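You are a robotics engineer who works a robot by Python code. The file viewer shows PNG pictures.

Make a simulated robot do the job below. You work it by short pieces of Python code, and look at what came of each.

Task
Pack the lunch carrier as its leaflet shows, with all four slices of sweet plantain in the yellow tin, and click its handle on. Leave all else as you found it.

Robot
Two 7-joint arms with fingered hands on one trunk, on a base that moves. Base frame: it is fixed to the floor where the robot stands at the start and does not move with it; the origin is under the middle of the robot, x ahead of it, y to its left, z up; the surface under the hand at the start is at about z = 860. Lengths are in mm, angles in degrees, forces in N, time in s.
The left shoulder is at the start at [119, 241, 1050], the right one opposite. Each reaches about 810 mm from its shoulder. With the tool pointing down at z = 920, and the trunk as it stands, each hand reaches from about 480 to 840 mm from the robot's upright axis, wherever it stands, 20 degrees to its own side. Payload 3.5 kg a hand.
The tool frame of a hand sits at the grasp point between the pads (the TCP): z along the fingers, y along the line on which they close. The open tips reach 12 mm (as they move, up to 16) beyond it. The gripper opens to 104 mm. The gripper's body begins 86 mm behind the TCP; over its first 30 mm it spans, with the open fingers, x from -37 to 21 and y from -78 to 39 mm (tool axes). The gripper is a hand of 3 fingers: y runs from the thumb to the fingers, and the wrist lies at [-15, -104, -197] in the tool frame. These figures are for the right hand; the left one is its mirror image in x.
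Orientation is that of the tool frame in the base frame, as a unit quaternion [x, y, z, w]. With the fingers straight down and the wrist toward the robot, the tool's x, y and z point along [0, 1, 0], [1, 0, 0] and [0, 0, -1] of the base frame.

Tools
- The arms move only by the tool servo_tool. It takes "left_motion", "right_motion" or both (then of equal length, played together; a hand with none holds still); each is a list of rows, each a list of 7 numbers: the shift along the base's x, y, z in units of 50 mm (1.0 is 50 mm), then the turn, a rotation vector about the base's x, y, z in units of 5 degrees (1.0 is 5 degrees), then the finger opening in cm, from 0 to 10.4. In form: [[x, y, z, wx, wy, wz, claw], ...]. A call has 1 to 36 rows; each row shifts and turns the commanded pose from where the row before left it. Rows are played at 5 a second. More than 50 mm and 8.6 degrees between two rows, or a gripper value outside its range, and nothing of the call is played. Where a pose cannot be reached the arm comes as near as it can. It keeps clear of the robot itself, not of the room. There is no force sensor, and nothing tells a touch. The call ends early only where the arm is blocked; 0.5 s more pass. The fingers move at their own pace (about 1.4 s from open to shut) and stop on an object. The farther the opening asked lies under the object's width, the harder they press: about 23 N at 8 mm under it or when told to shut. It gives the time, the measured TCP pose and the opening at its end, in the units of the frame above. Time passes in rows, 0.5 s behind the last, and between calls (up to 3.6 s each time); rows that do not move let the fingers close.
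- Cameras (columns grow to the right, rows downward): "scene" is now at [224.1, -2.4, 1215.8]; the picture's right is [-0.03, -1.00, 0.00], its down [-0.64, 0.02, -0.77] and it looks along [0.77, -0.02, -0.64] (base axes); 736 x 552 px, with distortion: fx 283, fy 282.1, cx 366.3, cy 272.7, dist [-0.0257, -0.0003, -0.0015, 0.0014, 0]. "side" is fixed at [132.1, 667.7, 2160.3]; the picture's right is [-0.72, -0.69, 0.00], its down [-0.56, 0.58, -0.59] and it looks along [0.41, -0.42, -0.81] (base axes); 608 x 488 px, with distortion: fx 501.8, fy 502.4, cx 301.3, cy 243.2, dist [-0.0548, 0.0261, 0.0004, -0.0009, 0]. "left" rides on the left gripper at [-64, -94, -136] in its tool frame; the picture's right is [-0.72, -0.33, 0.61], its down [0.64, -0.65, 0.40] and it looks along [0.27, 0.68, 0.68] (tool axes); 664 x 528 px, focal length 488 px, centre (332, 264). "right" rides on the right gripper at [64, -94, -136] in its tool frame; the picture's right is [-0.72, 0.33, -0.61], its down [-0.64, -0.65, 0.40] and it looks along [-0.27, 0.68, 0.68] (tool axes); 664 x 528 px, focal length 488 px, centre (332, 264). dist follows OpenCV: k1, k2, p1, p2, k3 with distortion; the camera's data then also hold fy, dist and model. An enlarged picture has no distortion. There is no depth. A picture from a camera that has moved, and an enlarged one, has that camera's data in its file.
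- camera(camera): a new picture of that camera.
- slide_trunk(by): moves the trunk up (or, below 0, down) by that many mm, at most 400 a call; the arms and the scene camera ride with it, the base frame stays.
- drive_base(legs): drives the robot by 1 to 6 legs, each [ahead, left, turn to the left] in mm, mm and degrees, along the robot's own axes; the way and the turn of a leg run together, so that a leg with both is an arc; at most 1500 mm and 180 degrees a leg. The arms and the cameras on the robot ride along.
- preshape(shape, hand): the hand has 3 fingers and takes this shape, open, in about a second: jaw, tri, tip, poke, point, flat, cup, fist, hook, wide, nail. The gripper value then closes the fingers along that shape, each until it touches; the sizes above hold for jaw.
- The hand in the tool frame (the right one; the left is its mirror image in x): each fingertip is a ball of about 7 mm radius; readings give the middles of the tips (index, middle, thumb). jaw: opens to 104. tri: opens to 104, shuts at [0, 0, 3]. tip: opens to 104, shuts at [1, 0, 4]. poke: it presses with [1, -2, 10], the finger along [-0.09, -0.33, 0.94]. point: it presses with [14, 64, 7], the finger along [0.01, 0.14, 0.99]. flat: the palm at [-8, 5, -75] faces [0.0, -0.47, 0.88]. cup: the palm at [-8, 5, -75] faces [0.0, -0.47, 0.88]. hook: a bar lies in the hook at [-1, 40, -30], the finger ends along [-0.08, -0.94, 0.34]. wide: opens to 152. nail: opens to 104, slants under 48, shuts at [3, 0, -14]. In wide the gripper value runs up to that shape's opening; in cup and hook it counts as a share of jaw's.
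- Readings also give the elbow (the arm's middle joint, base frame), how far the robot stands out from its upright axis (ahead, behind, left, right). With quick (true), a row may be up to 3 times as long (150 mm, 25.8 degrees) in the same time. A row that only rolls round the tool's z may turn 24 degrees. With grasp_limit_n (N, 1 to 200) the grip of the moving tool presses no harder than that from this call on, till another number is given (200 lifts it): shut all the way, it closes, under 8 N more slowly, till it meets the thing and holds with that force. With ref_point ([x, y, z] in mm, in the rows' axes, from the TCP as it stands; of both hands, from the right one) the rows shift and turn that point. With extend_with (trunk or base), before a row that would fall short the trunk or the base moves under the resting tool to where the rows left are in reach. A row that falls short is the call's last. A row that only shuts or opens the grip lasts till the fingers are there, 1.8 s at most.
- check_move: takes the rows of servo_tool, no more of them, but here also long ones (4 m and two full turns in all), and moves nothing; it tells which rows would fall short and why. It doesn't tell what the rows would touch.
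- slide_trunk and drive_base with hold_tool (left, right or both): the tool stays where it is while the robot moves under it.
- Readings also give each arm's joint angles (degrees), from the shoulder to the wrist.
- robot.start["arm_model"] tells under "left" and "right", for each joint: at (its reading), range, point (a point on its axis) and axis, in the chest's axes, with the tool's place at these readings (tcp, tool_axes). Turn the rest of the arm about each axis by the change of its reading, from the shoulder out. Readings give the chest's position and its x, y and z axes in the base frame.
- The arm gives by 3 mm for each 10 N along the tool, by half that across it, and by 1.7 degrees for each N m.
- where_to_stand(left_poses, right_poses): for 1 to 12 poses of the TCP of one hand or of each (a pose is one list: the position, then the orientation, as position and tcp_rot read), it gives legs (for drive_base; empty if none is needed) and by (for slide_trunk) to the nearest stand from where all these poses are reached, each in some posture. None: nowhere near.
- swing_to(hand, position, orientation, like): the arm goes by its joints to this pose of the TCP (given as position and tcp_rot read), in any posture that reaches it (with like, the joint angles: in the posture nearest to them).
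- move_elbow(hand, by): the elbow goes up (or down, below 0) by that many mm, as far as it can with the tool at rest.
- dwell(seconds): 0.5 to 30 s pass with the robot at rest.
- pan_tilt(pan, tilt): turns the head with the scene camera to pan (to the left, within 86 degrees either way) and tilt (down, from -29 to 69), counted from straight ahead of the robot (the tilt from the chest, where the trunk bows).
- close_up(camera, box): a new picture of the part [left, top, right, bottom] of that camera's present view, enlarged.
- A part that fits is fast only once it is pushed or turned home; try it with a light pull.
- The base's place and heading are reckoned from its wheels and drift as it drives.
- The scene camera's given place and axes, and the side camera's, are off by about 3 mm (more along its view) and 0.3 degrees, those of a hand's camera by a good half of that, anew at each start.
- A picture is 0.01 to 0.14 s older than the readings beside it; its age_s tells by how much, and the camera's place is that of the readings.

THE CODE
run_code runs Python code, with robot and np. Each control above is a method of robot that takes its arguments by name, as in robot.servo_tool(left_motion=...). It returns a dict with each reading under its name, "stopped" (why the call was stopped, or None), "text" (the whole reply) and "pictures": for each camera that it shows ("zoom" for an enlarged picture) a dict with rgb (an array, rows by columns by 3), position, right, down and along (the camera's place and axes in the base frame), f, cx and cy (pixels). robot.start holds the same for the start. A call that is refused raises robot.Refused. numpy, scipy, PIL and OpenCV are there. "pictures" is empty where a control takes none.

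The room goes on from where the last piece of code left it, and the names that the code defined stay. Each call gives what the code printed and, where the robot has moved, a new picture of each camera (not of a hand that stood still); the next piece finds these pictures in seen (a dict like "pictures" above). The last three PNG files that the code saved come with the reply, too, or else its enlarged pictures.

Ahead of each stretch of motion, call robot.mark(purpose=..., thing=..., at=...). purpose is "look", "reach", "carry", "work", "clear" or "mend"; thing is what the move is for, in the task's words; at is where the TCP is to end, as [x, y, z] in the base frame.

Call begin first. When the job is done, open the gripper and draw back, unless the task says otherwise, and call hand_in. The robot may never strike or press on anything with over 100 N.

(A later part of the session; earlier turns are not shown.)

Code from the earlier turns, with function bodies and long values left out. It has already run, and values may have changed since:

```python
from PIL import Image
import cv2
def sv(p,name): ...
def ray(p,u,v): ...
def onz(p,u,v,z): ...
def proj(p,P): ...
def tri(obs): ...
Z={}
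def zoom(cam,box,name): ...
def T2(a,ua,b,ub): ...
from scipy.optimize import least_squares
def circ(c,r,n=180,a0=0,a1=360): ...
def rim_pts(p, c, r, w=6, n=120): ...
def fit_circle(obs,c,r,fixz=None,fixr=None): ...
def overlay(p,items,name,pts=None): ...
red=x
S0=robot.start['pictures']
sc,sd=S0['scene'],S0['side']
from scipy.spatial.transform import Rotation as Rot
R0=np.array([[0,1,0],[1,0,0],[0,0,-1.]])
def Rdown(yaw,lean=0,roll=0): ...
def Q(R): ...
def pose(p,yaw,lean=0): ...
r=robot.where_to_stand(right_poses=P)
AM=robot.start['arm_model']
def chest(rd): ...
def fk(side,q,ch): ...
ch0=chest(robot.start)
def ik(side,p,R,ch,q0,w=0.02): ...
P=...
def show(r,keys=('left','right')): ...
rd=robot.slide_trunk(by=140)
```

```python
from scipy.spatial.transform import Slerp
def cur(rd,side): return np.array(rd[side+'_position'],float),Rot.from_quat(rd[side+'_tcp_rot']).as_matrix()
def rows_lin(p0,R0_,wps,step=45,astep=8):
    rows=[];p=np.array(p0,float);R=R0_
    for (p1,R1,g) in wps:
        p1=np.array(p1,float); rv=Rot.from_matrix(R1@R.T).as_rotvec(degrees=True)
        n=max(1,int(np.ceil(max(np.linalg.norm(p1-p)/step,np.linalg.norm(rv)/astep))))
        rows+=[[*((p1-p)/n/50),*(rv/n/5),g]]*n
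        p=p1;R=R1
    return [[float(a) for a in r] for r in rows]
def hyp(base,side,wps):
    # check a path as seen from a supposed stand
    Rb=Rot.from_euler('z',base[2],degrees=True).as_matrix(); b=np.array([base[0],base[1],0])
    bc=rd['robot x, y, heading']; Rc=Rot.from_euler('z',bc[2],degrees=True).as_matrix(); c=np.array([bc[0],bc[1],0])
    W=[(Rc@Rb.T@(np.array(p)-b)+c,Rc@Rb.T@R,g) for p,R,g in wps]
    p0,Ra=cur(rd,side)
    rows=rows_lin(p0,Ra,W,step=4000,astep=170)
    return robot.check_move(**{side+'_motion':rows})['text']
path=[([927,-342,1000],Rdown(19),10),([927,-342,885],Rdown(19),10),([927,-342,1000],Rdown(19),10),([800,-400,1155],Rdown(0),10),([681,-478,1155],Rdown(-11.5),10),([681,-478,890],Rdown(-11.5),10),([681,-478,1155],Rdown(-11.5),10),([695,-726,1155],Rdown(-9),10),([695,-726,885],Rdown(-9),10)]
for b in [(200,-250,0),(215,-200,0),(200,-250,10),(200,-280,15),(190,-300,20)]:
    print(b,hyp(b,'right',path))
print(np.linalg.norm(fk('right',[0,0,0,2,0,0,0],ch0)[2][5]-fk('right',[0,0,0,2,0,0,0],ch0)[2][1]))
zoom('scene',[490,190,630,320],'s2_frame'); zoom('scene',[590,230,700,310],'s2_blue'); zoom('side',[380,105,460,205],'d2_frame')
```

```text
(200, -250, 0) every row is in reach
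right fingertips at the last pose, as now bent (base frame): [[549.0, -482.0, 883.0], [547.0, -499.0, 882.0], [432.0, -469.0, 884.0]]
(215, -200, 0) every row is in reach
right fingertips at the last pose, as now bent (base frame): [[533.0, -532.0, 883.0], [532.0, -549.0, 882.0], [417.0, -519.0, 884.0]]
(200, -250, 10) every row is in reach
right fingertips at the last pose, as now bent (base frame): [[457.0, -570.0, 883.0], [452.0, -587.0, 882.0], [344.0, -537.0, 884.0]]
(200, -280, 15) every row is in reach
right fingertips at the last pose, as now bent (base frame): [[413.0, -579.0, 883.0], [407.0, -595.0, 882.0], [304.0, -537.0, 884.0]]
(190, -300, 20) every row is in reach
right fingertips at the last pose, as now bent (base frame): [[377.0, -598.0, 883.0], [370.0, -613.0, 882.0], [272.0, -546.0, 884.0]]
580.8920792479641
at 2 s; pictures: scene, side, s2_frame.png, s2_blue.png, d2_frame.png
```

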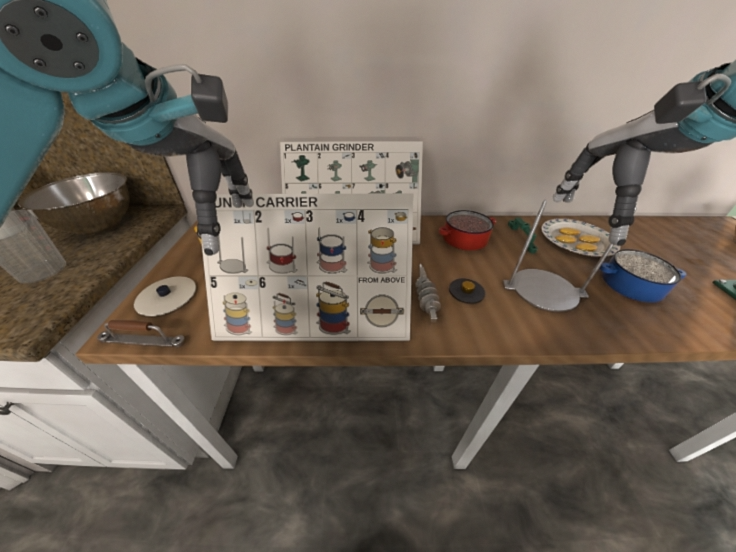

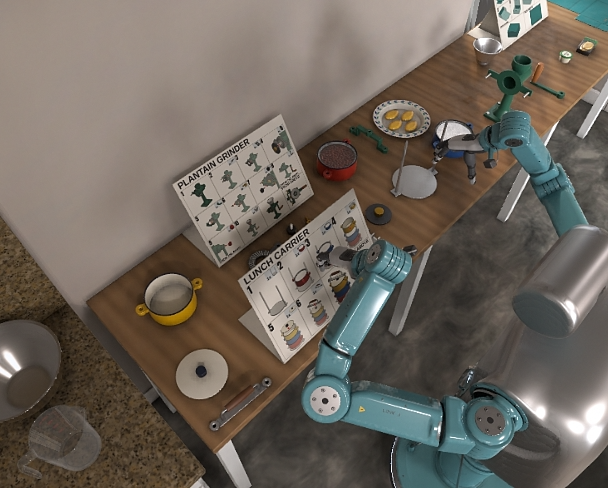

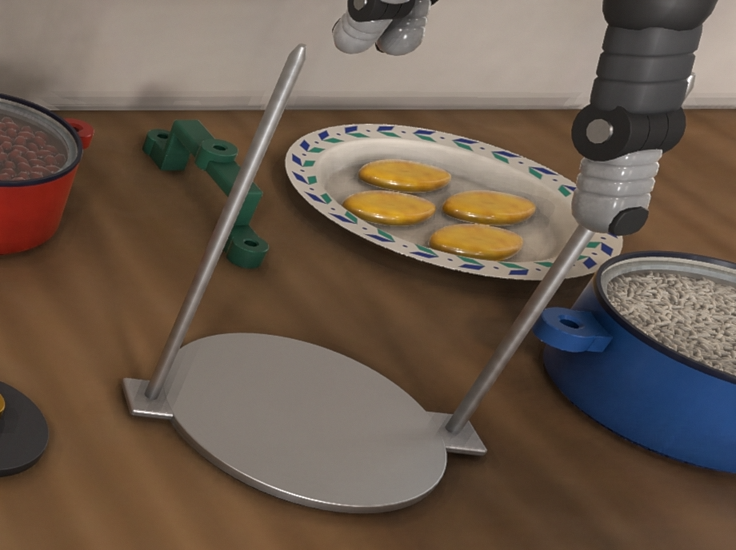

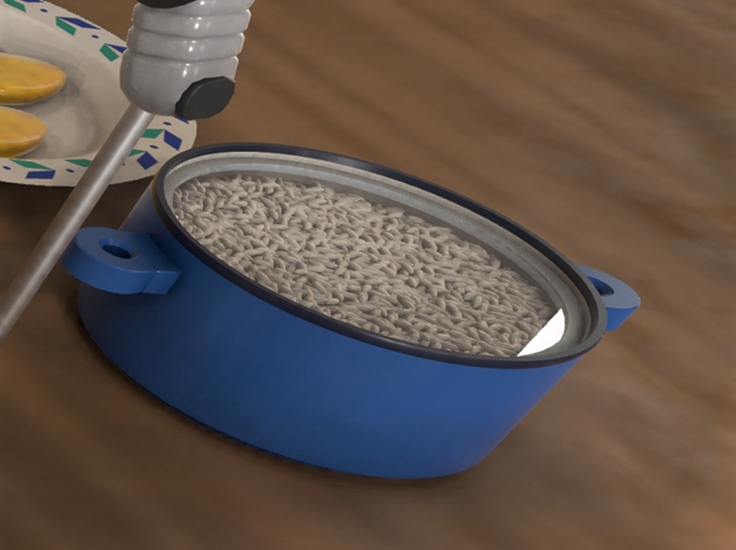

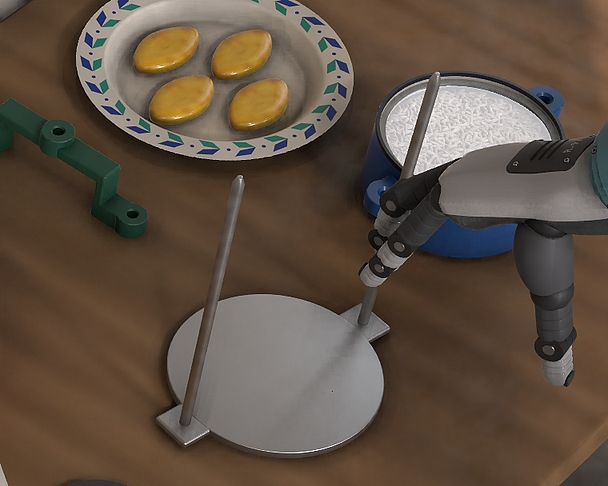

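```python
def leg_to(x,y,h):
    b=rd['robot x, y, heading']; dth=h-b[2]
    d=Rot.from_euler('z',-(b[2]+dth/2),degrees=True).apply([x-b[0],y-b[1],0])
    s=np.sinc(np.radians(dth/2)/np.pi)
    return [float(d[0]/s),float(d[1]/s),float(dth)]
robot.mark(purpose='reach',thing='red tin',at=[927,-342,895])
rd=robot.drive_base(legs=[leg_to(200,-260,10)]); show(rd)
rd=robot.pan_tilt(pan=-35,tilt=38)
rd=robot.preshape(shape='wide',hand='right'); print(rd['text'])
```

```text
t 4.8 stopped None
left [ 646.8  -26.4 1179.3] [0.646, 0.763, -0.001, -0.002] 103.7 q [96.9, 35.0, -49.4, 113.8, 66.6, -115.4, 62.4] elb [457.7, 176.0, 1204.1]
right [ 738.3 -488.8 1175.1] [0.646, 0.763, -0.002, -0.001] 103.7 q [82.8, 49.4, -29.4, 110.4, 64.3, -114.0, 38.1] elb [549.9, -679.1, 1160.3]
base [204.1, -266.7, 9.4] chest [249.4, -261.8, 1193.3] [0.9767, 0.164, -0.1382] trunk [-287.0, 467.0]
t: 7.1
left_position: [646.6, -26.5, 1179.5]
left_tcp_rot: [0.646, 0.763, -0.001, -0.002]
left_grip_width: 103.7
left_shape: jaw
left_fingertips: [[-6.4, 57.9, 2.6], [11.1, 59.0, 4.3], [-0.4, -59.4, 2.2]]
left_joint angles: [97.0, 35.0, -49.4, 113.8, 66.6, -115.4, 62.4]
left_elbow: [459.0, 176.4, 1203.2]
right_position: [738.2, -488.9, 1175.6]
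right_tcp_rot: [0.646, 0.763, -0.002, -0.001]
right_grip_width: 150.9
right_shape: wide
right_fingertips: [[6.4, 82.0, -14.0], [-11.3, 80.4, -11.8], [1.0, -82.7, -13.9]]
right_joint angles: [82.8, 49.4, -29.4, 110.4, 64.3, -114.0, 38.1]
right_elbow: [548.5, -678.4, 1158.9]
trunk travel left (down, up): [-287.0, 467.0]
robot x, y, heading: [204.4, -267.0, 9.4]
stands out: [590.0, 240.0, 469.0, 538.0]
chest position: [249.3, -261.9, 1193.3]
chest axes: [[0.9768, 0.1641, -0.1379], [-0.1657, 0.9862, 0.0], [0.136, 0.0228, 0.9905]]
head pan, tilt: [-35.1, 38.0]
at 7 s; pictures: scene, right, left, side
```

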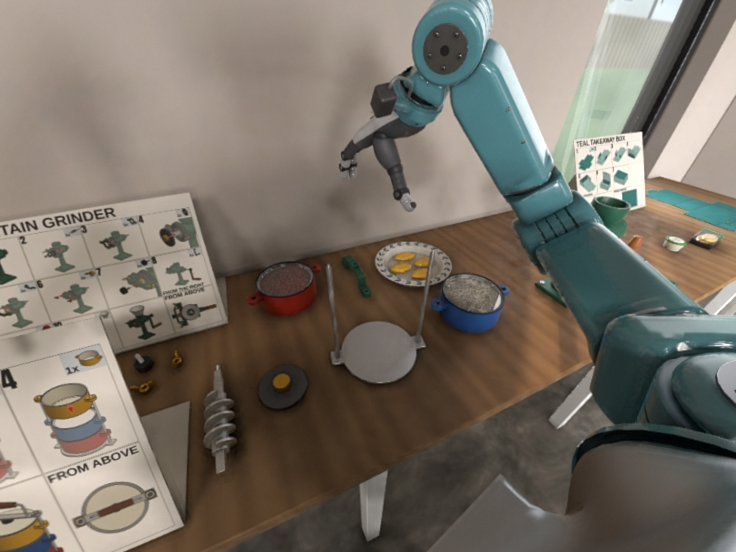

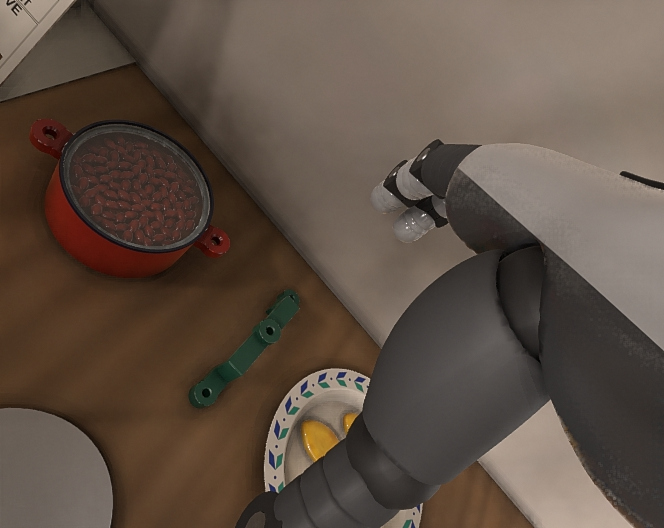

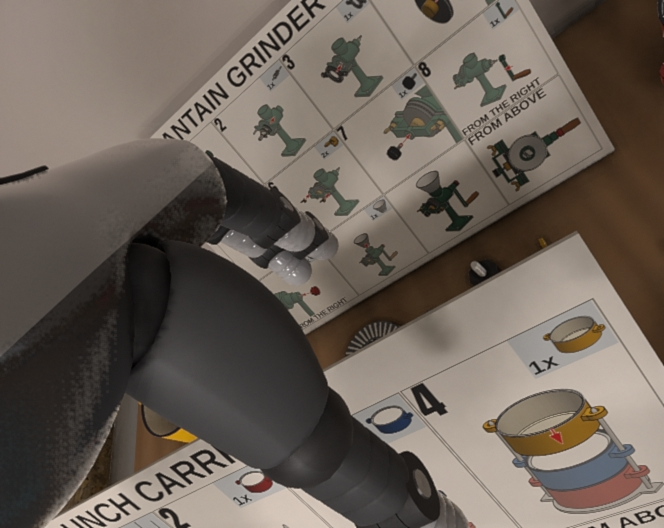

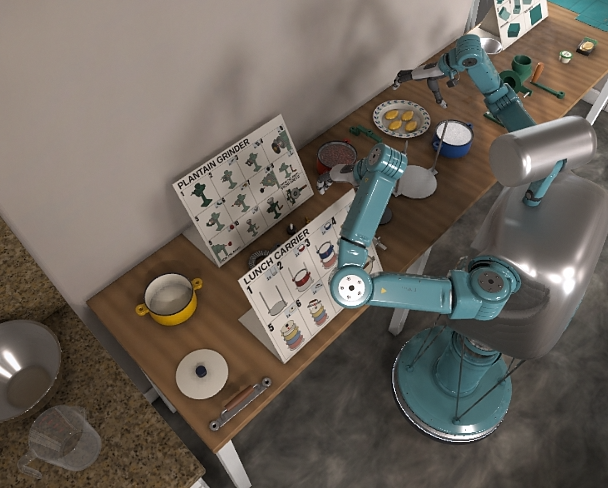

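```python
zoom('right',[15,95,245,290],'r_red'); zoom('scene',[235,245,335,325],'s3_red'); zoom('scene',[305,235,465,395],'s3_frame')
for k in ('r_red','s3_red'):
    xx=red.copy()
    for w in (10,5,5):
        pts=rim_pts(Z[k],xx[:3],xx[3],w=w); xx,e=fit_circle([(Z[k],pts)],xx[:3],xx[3],fixz=922.5)
    print(k,xx,e,len(pts))
obs=[(Z[k],rim_pts(Z[k],xx[:3],xx[3])) for k in('r_red','s3_red')]
print(fit_circle(obs,xx[:3],xx[3]))
print({a:b for a,b in Z['s3_red'].items() if a!='rgb'})
```

```text
r_red [ 925.1 -339.9  922.5   69. ] 0.1132738175781185 96
s3_red [ 923.7 -346.9  922.5   68.8] 0.150446728459265 98
(array([ 922. , -346.5,  923.9,   68.6]), np.float64(0.41329645579786245))
{'position': array([ 351.5, -294.5, 1360.1]), 'right': array([-0.4, -0.9,  0. ]), 'down': array([-0.6,  0.3, -0.8]), 'along': array([ 0.7, -0.3, -0.6]), 'f': 1923.9, 'cx': 924.8, 'cy': 189.6, 'age_s': 0.026}
at 7 s; pictures: r_red.png, s3_red.png, s3_frame.png
```

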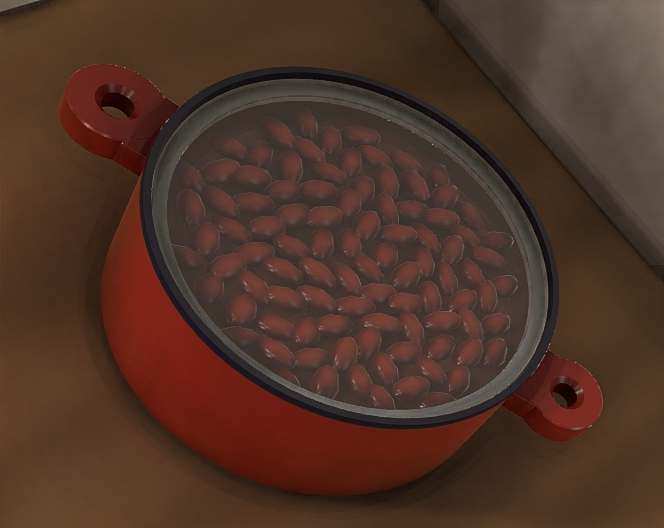

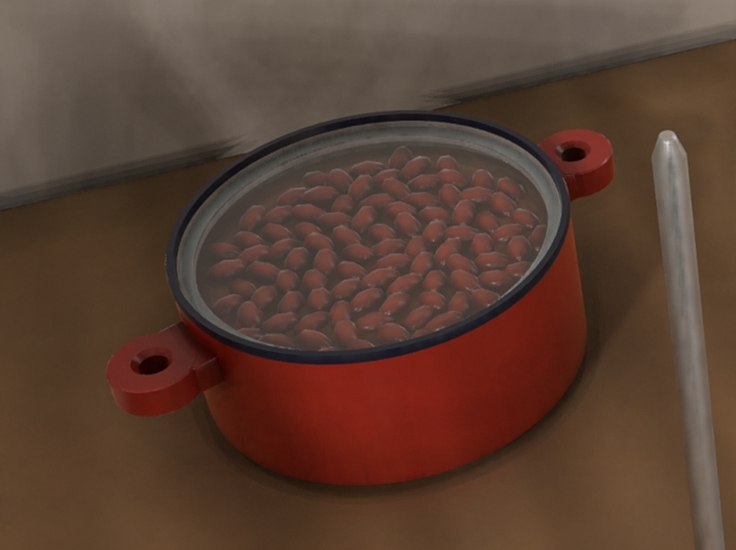

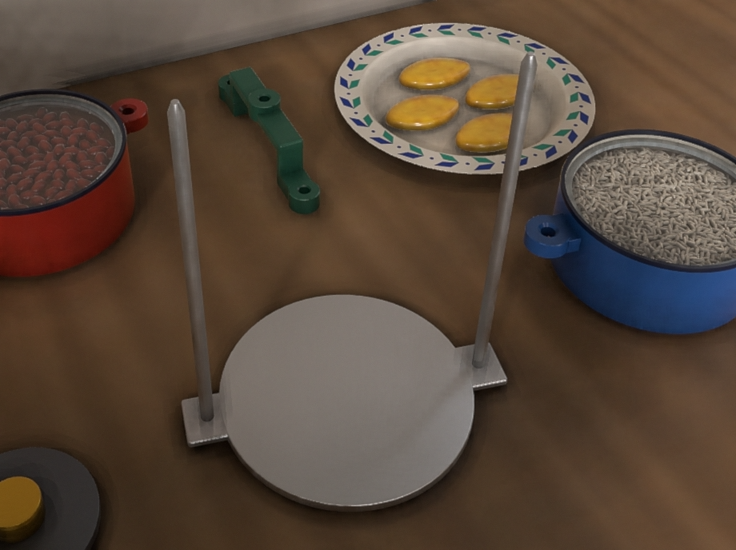

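```python
def chest_at(base,cx=46,cz=1193,bow=7.95):
    Rb=Rot.from_euler('z',base[2],degrees=True).as_matrix()
    return Rb@np.array([cx,0,cz])+np.array([base[0],base[1],0]), Rb@Rot.from_euler('y',bow,degrees=True).as_matrix()
def segd(a,b,c,d,n=25):
    s=np.linspace(0,1,n)[:,None]; P=a+(b-a)*s; v=d-c
    t=np.clip((P-c)@v/(v@v),0,1)[:,None]; return np.linalg.norm(P-(c+t*v),axis=1).min()
OBS={'rodL':(np.array([698,-394,864.]),np.array([698,-394,1101.])),'rodR':(np.array([663,-564,864.]),np.array([663,-564,1101.])),
 'leafedge':(np.array([535,-106,860.]),np.array([675,-107,1128.])),'leaftop':(np.array([675,-107,1128.]),np.array([688,312,1128.])),'leafL':(np.array([545,318,860.]),np.array([688,312,1128.]))}
def clear(pts):
    # centre-line distances of upper arm and forearm
    segs=[(pts[1],pts[3]),(pts[3],pts[4]),(pts[4],pts[5]),(pts[5],pts[6])]
    return {k:round(min(segd(a,b,*v) for a,b in segs)) for k,v in OBS.items()}
def sweep(side,p,R,ch,q0):
    lo,hi=np.array(AM[side]['range']).T
    q,e=ik(side,np.array(p,float),R,ch,np.array(q0,float),w=0.005); out=[]
    if e>2: print('  no reach',e); return
    _,_,pts=fk(side,q,ch); z0=pts[3][2]
    print('  nearest',q,pts[3],clear(pts),'d',round(np.linalg.norm(pts[5]-pts[1])))
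    for dz in (-80,-40,40,80,120):
        def f(x):
            t,Rt,pp=fk(side,x,ch); return np.r_[t-p,Rot.from_matrix(Rt@R.T).as_rotvec()*300,0.1*(pp[3][2]-z0-dz),0.002*(x-q)]
        s=least_squares(f,np.clip(q,lo+.1,hi-.1),bounds=(lo,hi)); pp=fk(side,s.x,ch)[2]
        print('  ',dz,s.x,pp[3],clear(pp))
print('right here'); sweep('right',[925,-341,893],Rdown(19),chest(rd),rd['right_joint angles'])
print('right here yaw 45'); sweep('right',[925,-341,893],Rdown(40),chest(rd),rd['right_joint angles'])
print('left'); sweep('left',[925,-341,893],Rdown(19),chest_at((210,-400,-12)),rd['left_joint angles'])
```

```text
right here
  nearest [ 70.9  18.5 -50.   54.3  41.4 -61.3  16.6] [ 586.8 -524.9 1073.9] {'rodL': 70, 'rodR': 63, 'leafedge': 325, 'leaftop': 325, 'leafL': 716} d 543
   -80 [ 61.1  -1.6  -1.2  54.6   4.7 -71.   -7.5] [ 562.1 -444.2 1032.6] {'rodL': 22, 'rodR': 138, 'leafedge': 314, 'leaftop': 315, 'leafL': 716}
   -40 [ 61.4   1.   -6.4  54.3   8.9 -70.6  -4.7] [ 564.9 -454.7 1034. ] {'rodL': 29, 'rodR': 128, 'leafedge': 318, 'leaftop': 318, 'leafL': 716}
   40 [ 81.1  23.4 -75.8  54.3  58.2 -52.5  25.4] [ 598.1 -542.5 1113.9] {'rodL': 80, 'rodR': 44, 'leafedge': 325, 'leaftop': 325, 'leafL': 716}
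   80 [ 91.6  23.7 -99.8  54.3  73.8 -43.   31.2] [ 605.8 -542.7 1153.9] {'rodL': 84, 'rodR': 59, 'leafedge': 325, 'leaftop': 325, 'leafL': 716}
   120 [ 101.8   19.8 -124.8   54.3   93.   -32.    33.2] [ 610.1 -526.3 1193.8] {'rodL': 85, 'rodR': 96, 'leafedge': 325, 'leaftop': 325, 'leafL': 716}
right here yaw 45
  nearest [ 72.7  16.3 -43.4  43.3  56.4 -60.1 -18.4] [ 591.5 -514.8 1083.5] {'rodL': 87, 'rodR': 62, 'leafedge': 361, 'leaftop': 361, 'leafL': 741} d 560
   -80 [ 66.3   1.4   0.9  44.2  19.7 -71.1 -33.2] [ 578.1 -458.3 1057.1] {'rodL': 47, 'rodR': 116, 'leafedge': 339, 'leaftop': 341, 'leafL': 740}
   -40 [ 66.7   1.4   0.8  43.6  19.8 -70.9 -33.3] [ 578.9 -458.3 1058.7] {'rodL': 47, 'rodR': 116, 'leafedge': 339, 'leaftop': 341, 'leafL': 740}
   40 [ 83.4  22.  -78.   43.4  84.  -48.3 -13.2] [ 601.6 -534.6 1123.5] {'rodL': 101, 'rodR': 44, 'leafedge': 363, 'leaftop': 363, 'leafL': 741}
   80 [  94.5   21.3 -109.7   43.4  113.1  -37.2  -15.6] [ 608.4 -530.8 1163.5] {'rodL': 104, 'rodR': 68, 'leafedge': 363, 'leaftop': 363, 'leafL': 741}
   120 [ 105.    13.4 -147.    43.4  163.   -27.9  -34.7] [ 611.4 -500.1 1203. ] {'rodL': 100, 'rodR': 115, 'leafedge': 358, 'leaftop': 358, 'leafL': 741}
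left
  nearest [ 78.7  17.6 -71.2  56.3  33.1 -76.1  71. ] [ 614.  -173.1 1101.4] {'rodL': 114, 'rodR': 258, 'leafedge': 78, 'leaftop': 93, 'leafL': 489} d 539
   -80 [ 60.   -6.3  -5.2  56.3 -22.6 -79.2  37.6] [ 565.1 -266.3 1028.6] {'rodL': 74, 'rodR': 246, 'leafedge': 168, 'leaftop': 212, 'leafL': 574}
   -40 [ 68.7  11.8 -46.4  56.3  13.6 -81.   59.6] [ 598.1 -194.4 1061.4] {'rodL': 106, 'rodR': 258, 'leafedge': 95, 'leaftop': 132, 'leafL': 511}
   40 [ 88.8  18.9 -93.5  56.3  49.4 -69.2  79.2] [ 623.3 -169.7 1141.4] {'rodL': 116, 'rodR': 258, 'leafedge': 81, 'leaftop': 81, 'leafL': 486}
   80 [  98.7   16.4 -115.9   56.3   65.6  -60.4   85.4] [ 627.2 -180.9 1181.4] {'rodL': 115, 'rodR': 258, 'leafedge': 102, 'leaftop': 102, 'leafL': 500}
   120 [ 108.2    9.  -141.5   56.3   86.5  -47.9   89.2] [ 623.9 -211.9 1221.3] {'rodL': 111, 'rodR': 258, 'leafedge': 147, 'leaftop': 147, 'leafL': 536}
at 7 s; pictures: none, as the robot has not moved
```

```python
def plan(p0,Ra,wps,v=40,w=7,blend=0,g0=None,nmin=1,n=None,ease=True):
    # wps: (position, rotation, grip in cm); returns rows on an eased, rounded path
    P=[np.array(p0,float)]+[np.array(a[0],float) for a in wps]; Rs=[Ra]+[a[1] for a in wps]
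    G=[wps[0][2] if g0 is None else g0]+[a[2] for a in wps]
    L=[max(np.linalg.norm(P[i+1]-P[i])/v,Rot.from_matrix(Rs[i+1]@Rs[i].T).magnitude()*180/np.pi/w,1e-3) for i in range(len(wps))]
    s=np.r_[0,np.cumsum(L)]; N=2000; ss=np.linspace(0,s[-1],N)
    X=np.stack([np.interp(ss,s,[p[k] for p in P]) for k in range(3)],1)
    if blend>0 and len(wps)>1:
        h=max(1,int(N*blend/v/s[-1])); h=min(h,N-2)
        Xe=np.r_[2*X[0]-X[h:0:-1],X,2*X[-1]-X[-2:-h-2:-1]]
        ker=np.ones(2*h+1)/(2*h+1); X=np.stack([np.convolve(Xe[:,k],ker,'valid') for k in range(3)],1)
    if n is None: n=max(nmin,int(np.ceil(s[-1]+(1.5 if ease and s[-1]>0.6 else 0))))
    wt=np.ones(n)
    if ease and n>=5: wt[:2]=[0.45,0.85]; wt[-2:]=[0.8,0.4]
    elif ease and n>=3: wt[0]=0.6; wt[-1]=0.5
    u=np.r_[0,np.cumsum(wt)]/wt.sum()*s[-1]; u=np.clip(u,0,s[-1])
    sl=Slerp(s,Rot.from_matrix(np.array(Rs)))(u)
    Xs=np.stack([np.interp(u,ss,X[:,k]) for k in range(3)],1); Gs=np.interp(u,s,G)
    return [[float(a) for a in (*((Xs[i+1]-Xs[i])/50),*((sl[i+1]*sl[i].inv()).as_rotvec(degrees=True)/5),Gs[i+1])] for i in range(n)]
GR={'left':10.4,'right':15.2}
def go(side,wps,hold=0,check=True,extra={},**kw):
    global rd
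    p0,Ra=cur(rd,side)
    wps=[(a[0],Ra if a[1] is None else a[1],GR[side] if a[2] is None else a[2]) for a in wps]
    rows=plan(p0,Ra,wps,**kw)+[[0,0,0,0,0,0,float(wps[-1][2])]]*hold
    if check:
        t=robot.check_move(**{side+'_motion':rows})['text']
        if not t.startswith('every row is in reach'): print('NOT MOVED:',t); return None
    rd=robot.servo_tool(**{side+'_motion':rows},**extra); GR[side]=wps[-1][2]
    show(rd,(side,)); print('rows',len(rows),'target',np.array(wps[-1][0]),'tips',rd[side+'_fingertips'])
    return rd
def armclear(side='right'):
    print(clear(fk(side,rd[side+'_joint angles'],chest(rd))[2]))
print('lugs hand',onz(Z['r_red'],116,99,913),onz(Z['r_red'],565,391,913))
print('lugs scene',onz(Z['s3_red'],152,362,913),onz(Z['s3_red'],572,151,913))
robot.mark(purpose='reach',thing='red tin',at=[925,-341,893])
go('right',[([850,-400,1140],Rdown(15),15.2),([924,-341,1030],Rdown(19),15.2)],blend=40); armclear()
```

```text
lugs hand [ 897.4 -256.9  913. ] [ 952.1 -421.1  913. ]
lugs scene [ 895.9 -264.5  913. ] [ 949.7 -428.8  913. ]
t 9.3 stopped None
right [ 925.5 -341.6 1028. ] [0.583, 0.813, -0.002, 0.002] 151.3 q [85.5, 21.3, -53.9, 58.3, 50.2, -74.4, 18.8] elb [605.6, -531.7, 1146.9]
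base [204.3, -267.0, 9.4] chest [249.0, -261.2, 1195.7] [0.9769, 0.1641, -0.1366] trunk [-287.0, 467.0]
rows 9 target [ 924 -341 1030] tips [[5.8, 83.3, -14.9], [-11.4, 83.0, -13.0], [0.2, -83.1, -14.9]]
{'rodL': 115, 'rodR': 73, 'leafedge': 335, 'leaftop': 335, 'leafL': 715}
at 9 s; pictures: scene, right, side
```

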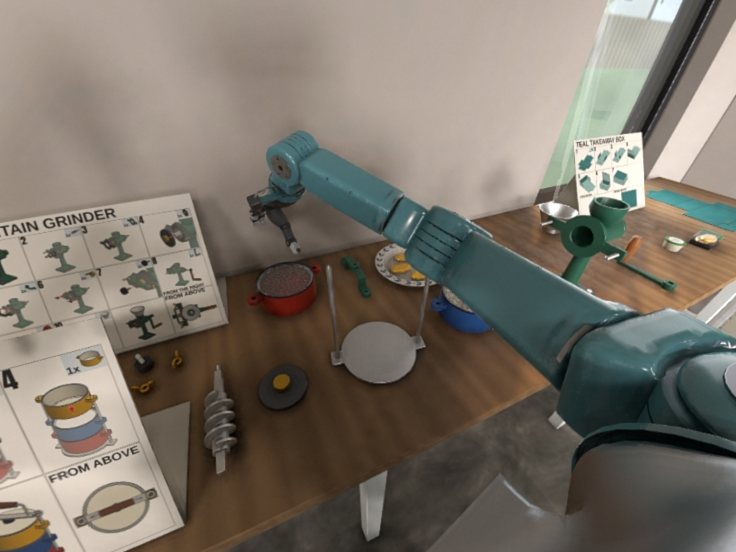

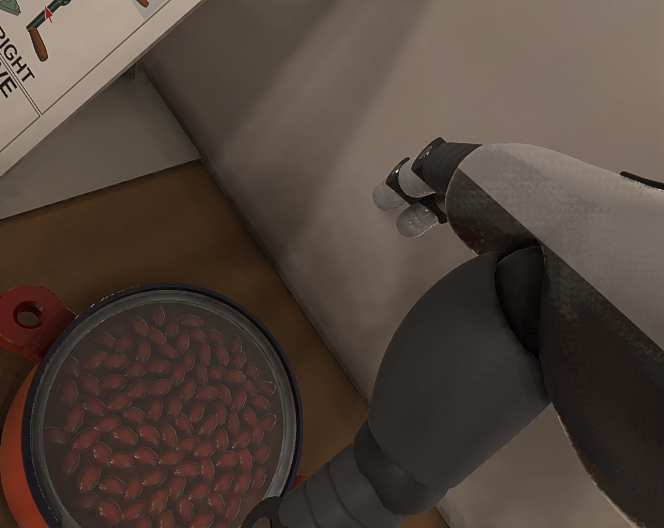

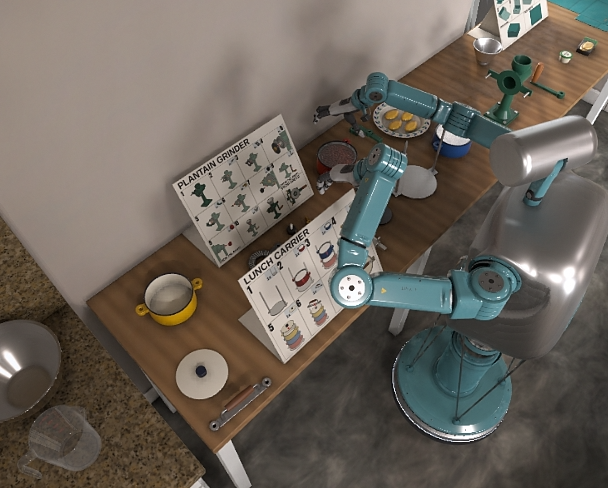

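```python
zoom('right',[0,270,330,528],'r_red2')
xx=np.array([925,-340,922.5,69])
for w in (8,4,4):
    pts=rim_pts(Z['r_red2'],xx[:3],xx[3],w=w); xx,e=fit_circle([(Z['r_red2'],pts)],xx[:3],xx[3],fixz=922.5)
print(xx,e,len(pts))
obs=[(Z['r_red2'],pts),(Z['r_red'],rim_pts(Z['r_red'],[925.1,-339.9,922.5],69,w=4))]
print(fit_circle(obs,xx[:3],xx[3]))
rd=robot.move_elbow(hand='right',by=110); show(rd,('right',)); armclear()
```

```text
[ 924.9 -342.1  922.5   68.9] 0.16808905904694882 57
(array([ 922.8, -341.1,  925.9,   68.2]), np.float64(0.32146572805110907))
t 11.2 stopped None
right [ 925.8 -341.6 1028.5] [0.582, 0.813, 0.0, 0.001] 151.3 q [115.2, 23.9, -116.8, 59.4, 96.5, -47.8, 28.5] elb [600.1, -549.0, 1256.2]
base [204.4, -267.0, 9.4] chest [251.6, -262.5, 1187.0] [0.976, 0.164, -0.1431] trunk [-287.0, 467.0]
{'rodL': 162, 'rodR': 158, 'leafedge': 336, 'leaftop': 336, 'leafL': 716}
at 11 s; pictures: scene, side, r_red2.png
```

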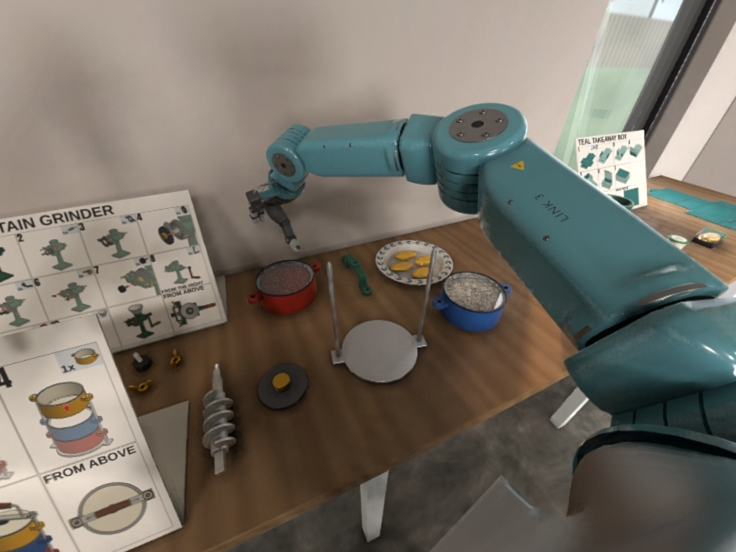

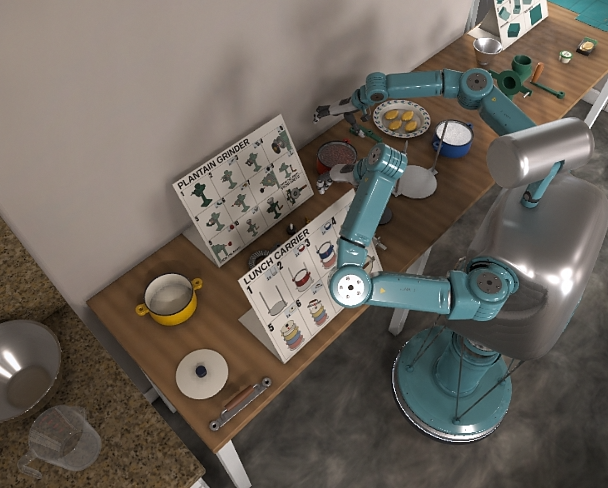

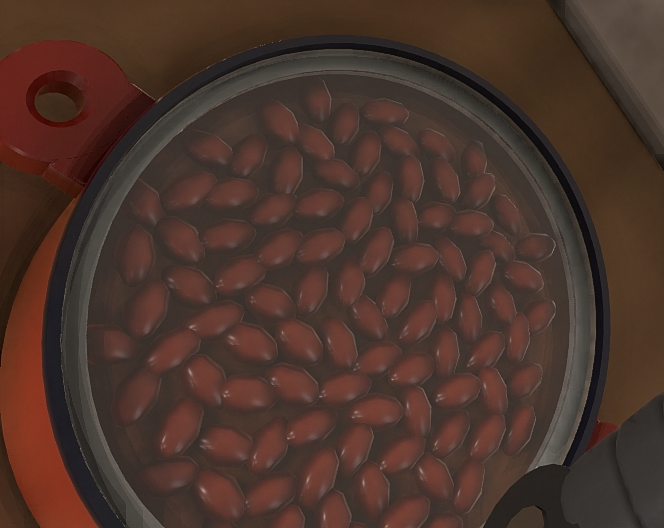

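```python
go('right',[([924,-342,935],Rdown(19),15.2)],v=30); armclear()
zoom('scene',[235,225,335,325],'s4_red'); zoom('side',[300,115,380,185],'d4_red')
p=robot.camera(camera='right')['pictures']['right']; Z['r_red3']=p
xx=np.array([925,-342,922.5,69])
for w in (6,4,4):
    pts=rim_pts(p,xx[:3],xx[3],w=w); xx,e=fit_circle([(p,pts)],xx[:3],xx[3],fixz=922.5)
print(xx,e,len(pts)); print(fit_circle([(p,pts)],xx[:3],xx[3],fixr=68.9))
def tips(side):
    p0,Ra=cur(rd,side); return np.array(rd[side+'_fingertips'])@Ra.T+p0
print(tips('right'))
overlay(Z['s4_red'],[tips('right')],'s4_red.png'); overlay(Z['d4_red'],[tips('right')],'d4_red.png'); overlay(p,[tips('right')],'a.png',pts)
```

```text
t 12.7 stopped None
right [ 923.8 -342.2  935.6] [0.579, 0.815, 0.0, 0.002] 151.3 q [104.8, 22.9, -119.6, 58.2, 90.0, -37.6, 32.9] elb [606.6, -541.9, 1214.6]
base [204.4, -267.0, 9.4] chest [249.4, -261.4, 1195.3] [0.977, 0.1642, -0.1364] trunk [-289.0, 465.0]
rows 5 target [ 924 -342  935] tips [[5.8, 83.3, -14.9], [-11.4, 83.0, -13.0], [0.2, -83.1, -14.9]]
{'rodL': 104, 'rodR': 110, 'leafedge': 324, 'leaftop': 324, 'leafL': 715}
[ 923.9 -339.6  922.5   68.6] 0.054215246513791726 17
(array([ 924.4, -339.7,  921.8,   68.9]), np.float64(0.05445499627133188))
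[[1000.5 -309.3  950.7]
 [1005.9 -325.6  948.8]
 [ 845.2 -369.3  950.3]]
at 13 s; pictures: scene, right, side, s4_red.png, d4_red.png, a.png
```

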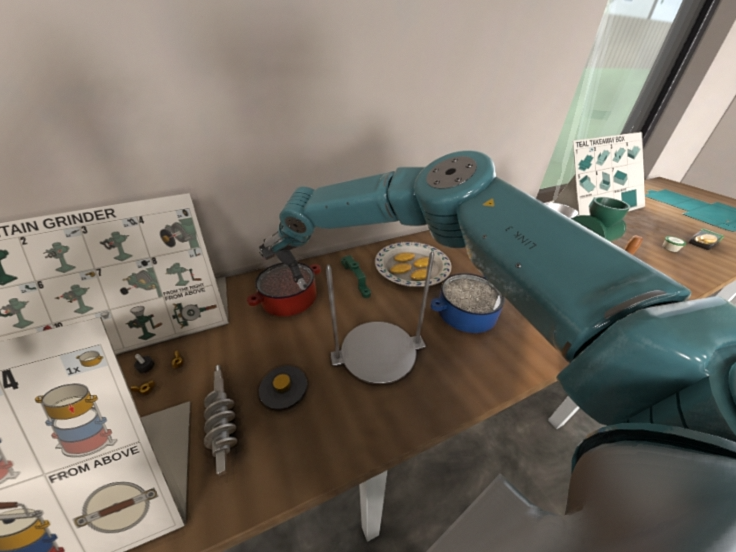

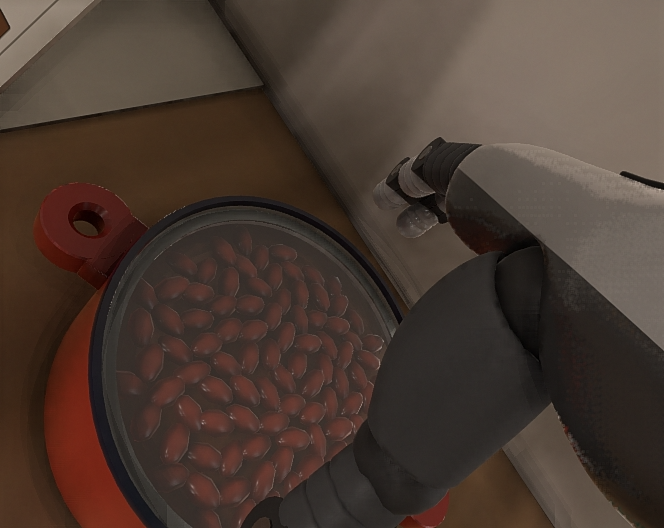

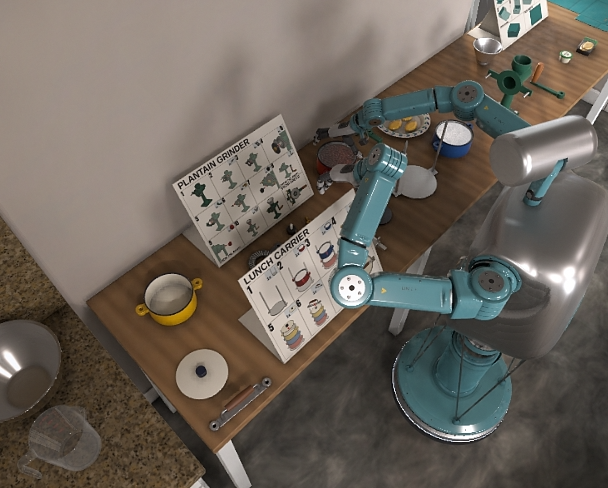

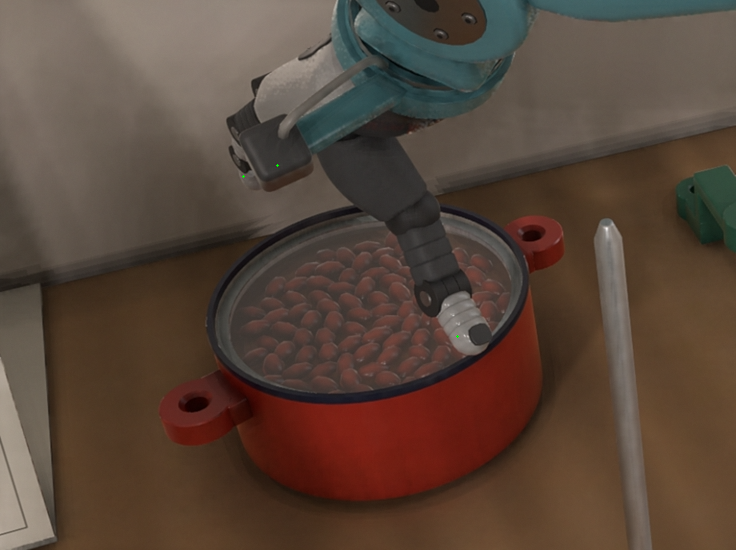

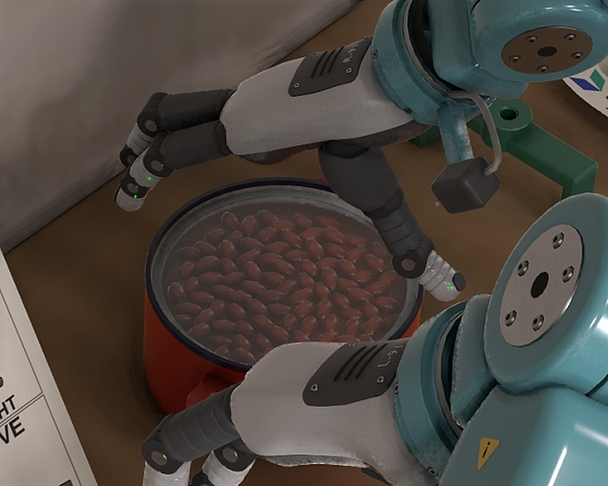

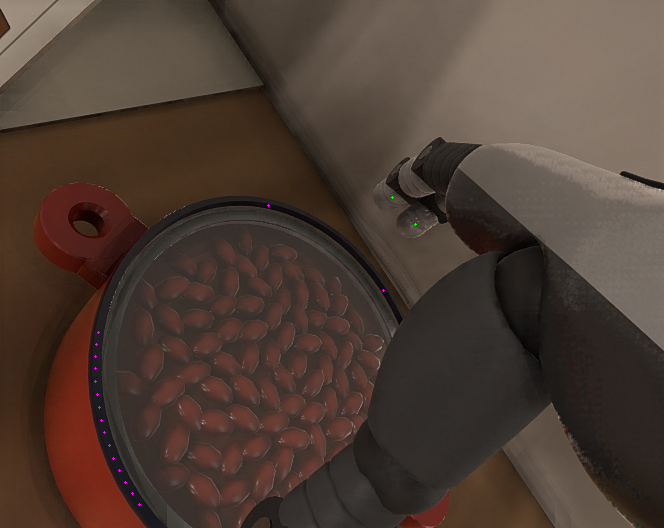

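```python
zoom('side',[305,112,378,160],'d5_hand')
def onplane(p,u,v,P0,nrm):
    o,d=ray(p,u,v); return o+d*((P0-o)@nrm)/(d@nrm)
p0,Ra=cur(rd,'right')
def tool_yz(p,u,v,x=0):
    X=onplane(p,u,v,p0+Ra[:,0]*x,Ra[:,0]); return Ra.T@(X-p0)
for nm,uv,x in [('thumb tip',(448,286),0),('thumb joint',(408,265),9),('thumb j2',(388,205),0),('thumb base',(345,160),0),('idx tip',(129,199),6),('idx dip',(127,182),14),('idx pip',(155,166),14),('idx mcp',(225,135),6)]:
    print(nm,tool_yz(Z['d4_red'],*uv,x))
# rectified view onto the tool's y-z plane
def rect(p,x=0,s=4,yr=(-110,110),zr=(-120,30)):
    ys=np.arange(yr[0],yr[1],1/s); zs=np.arange(zr[0],zr[1],1/s); Y,Zz=np.meshgrid(ys,zs)
    P=np.stack([np.full(Y.size,x),Y.ravel(),Zz.ravel()],1)@Ra.T+p0
    uv=proj(p,P).reshape(*Y.shape,2).astype(np.float32)
    im=cv2.remap(p['rgb'],uv[...,0],uv[...,1],cv2.INTER_CUBIC)
    for y in range(-100,101,20): cv2.line(im,(int((y-yr[0])*s),0),(int((y-yr[0])*s),im.shape[0]),(0,255,0),1)
    for z in range(-120,30,20): cv2.line(im,(0,int((z-zr[0])*s)),(im.shape[1],int((z-zr[0])*s)),(0,255,0),1)
    return im
Image.fromarray(rect(Z['d5_hand'])).save('a.png')
```

```text
thumb tip [ -0.  -82.9 -15.5]
thumb joint [  9.  -63.9 -29.9]
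thumb j2 [ -0.  -47.6 -55.4]
thumb base [  0.  -23.6 -75.3]
idx tip [  6.   86.4 -12.2]
idx dip [ 14.   84.4 -31.2]
idx pip [ 14.   69.7 -47.4]
idx mcp [  6.   36.8 -73.4]
at 13 s; pictures: d5_hand.png, a.png
```

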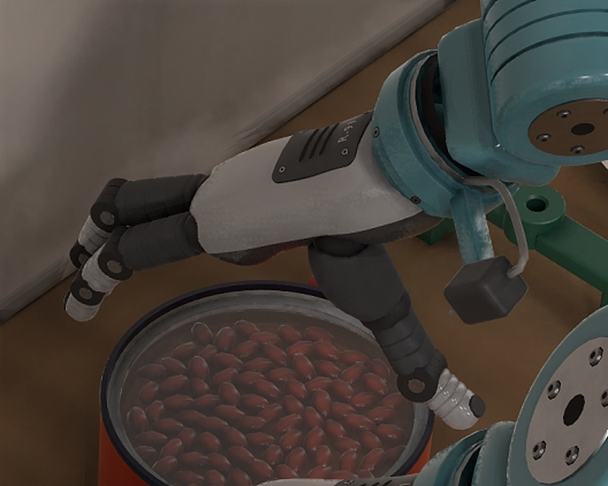

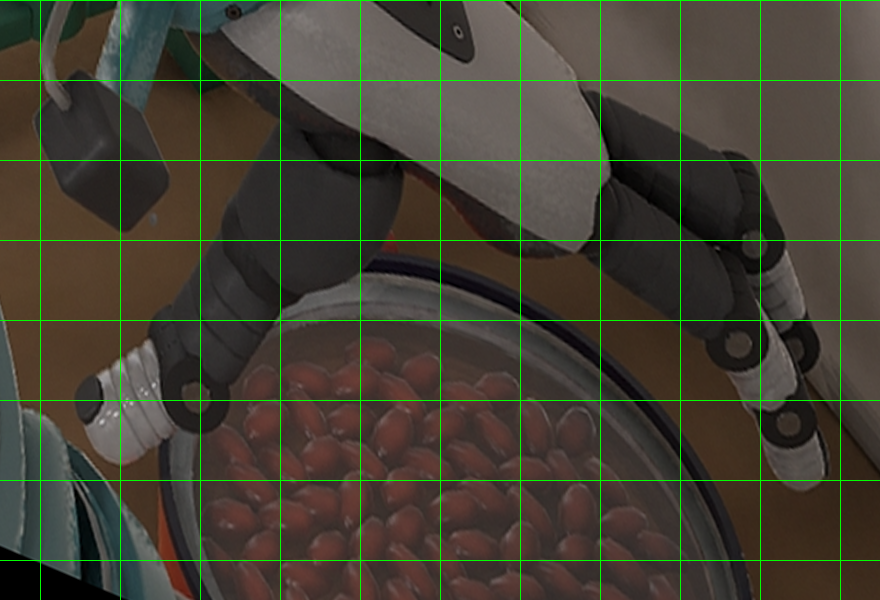

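```python
zoom('right',[180,185,330,300],'r_rim1'); zoom('right',[20,170,190,400],'r_rim2'); zoom('scene',[435,265,510,330],'s5_blue')
```

```text
at 13 s; pictures: r_rim1.png, r_rim2.png, s5_blue.png
```

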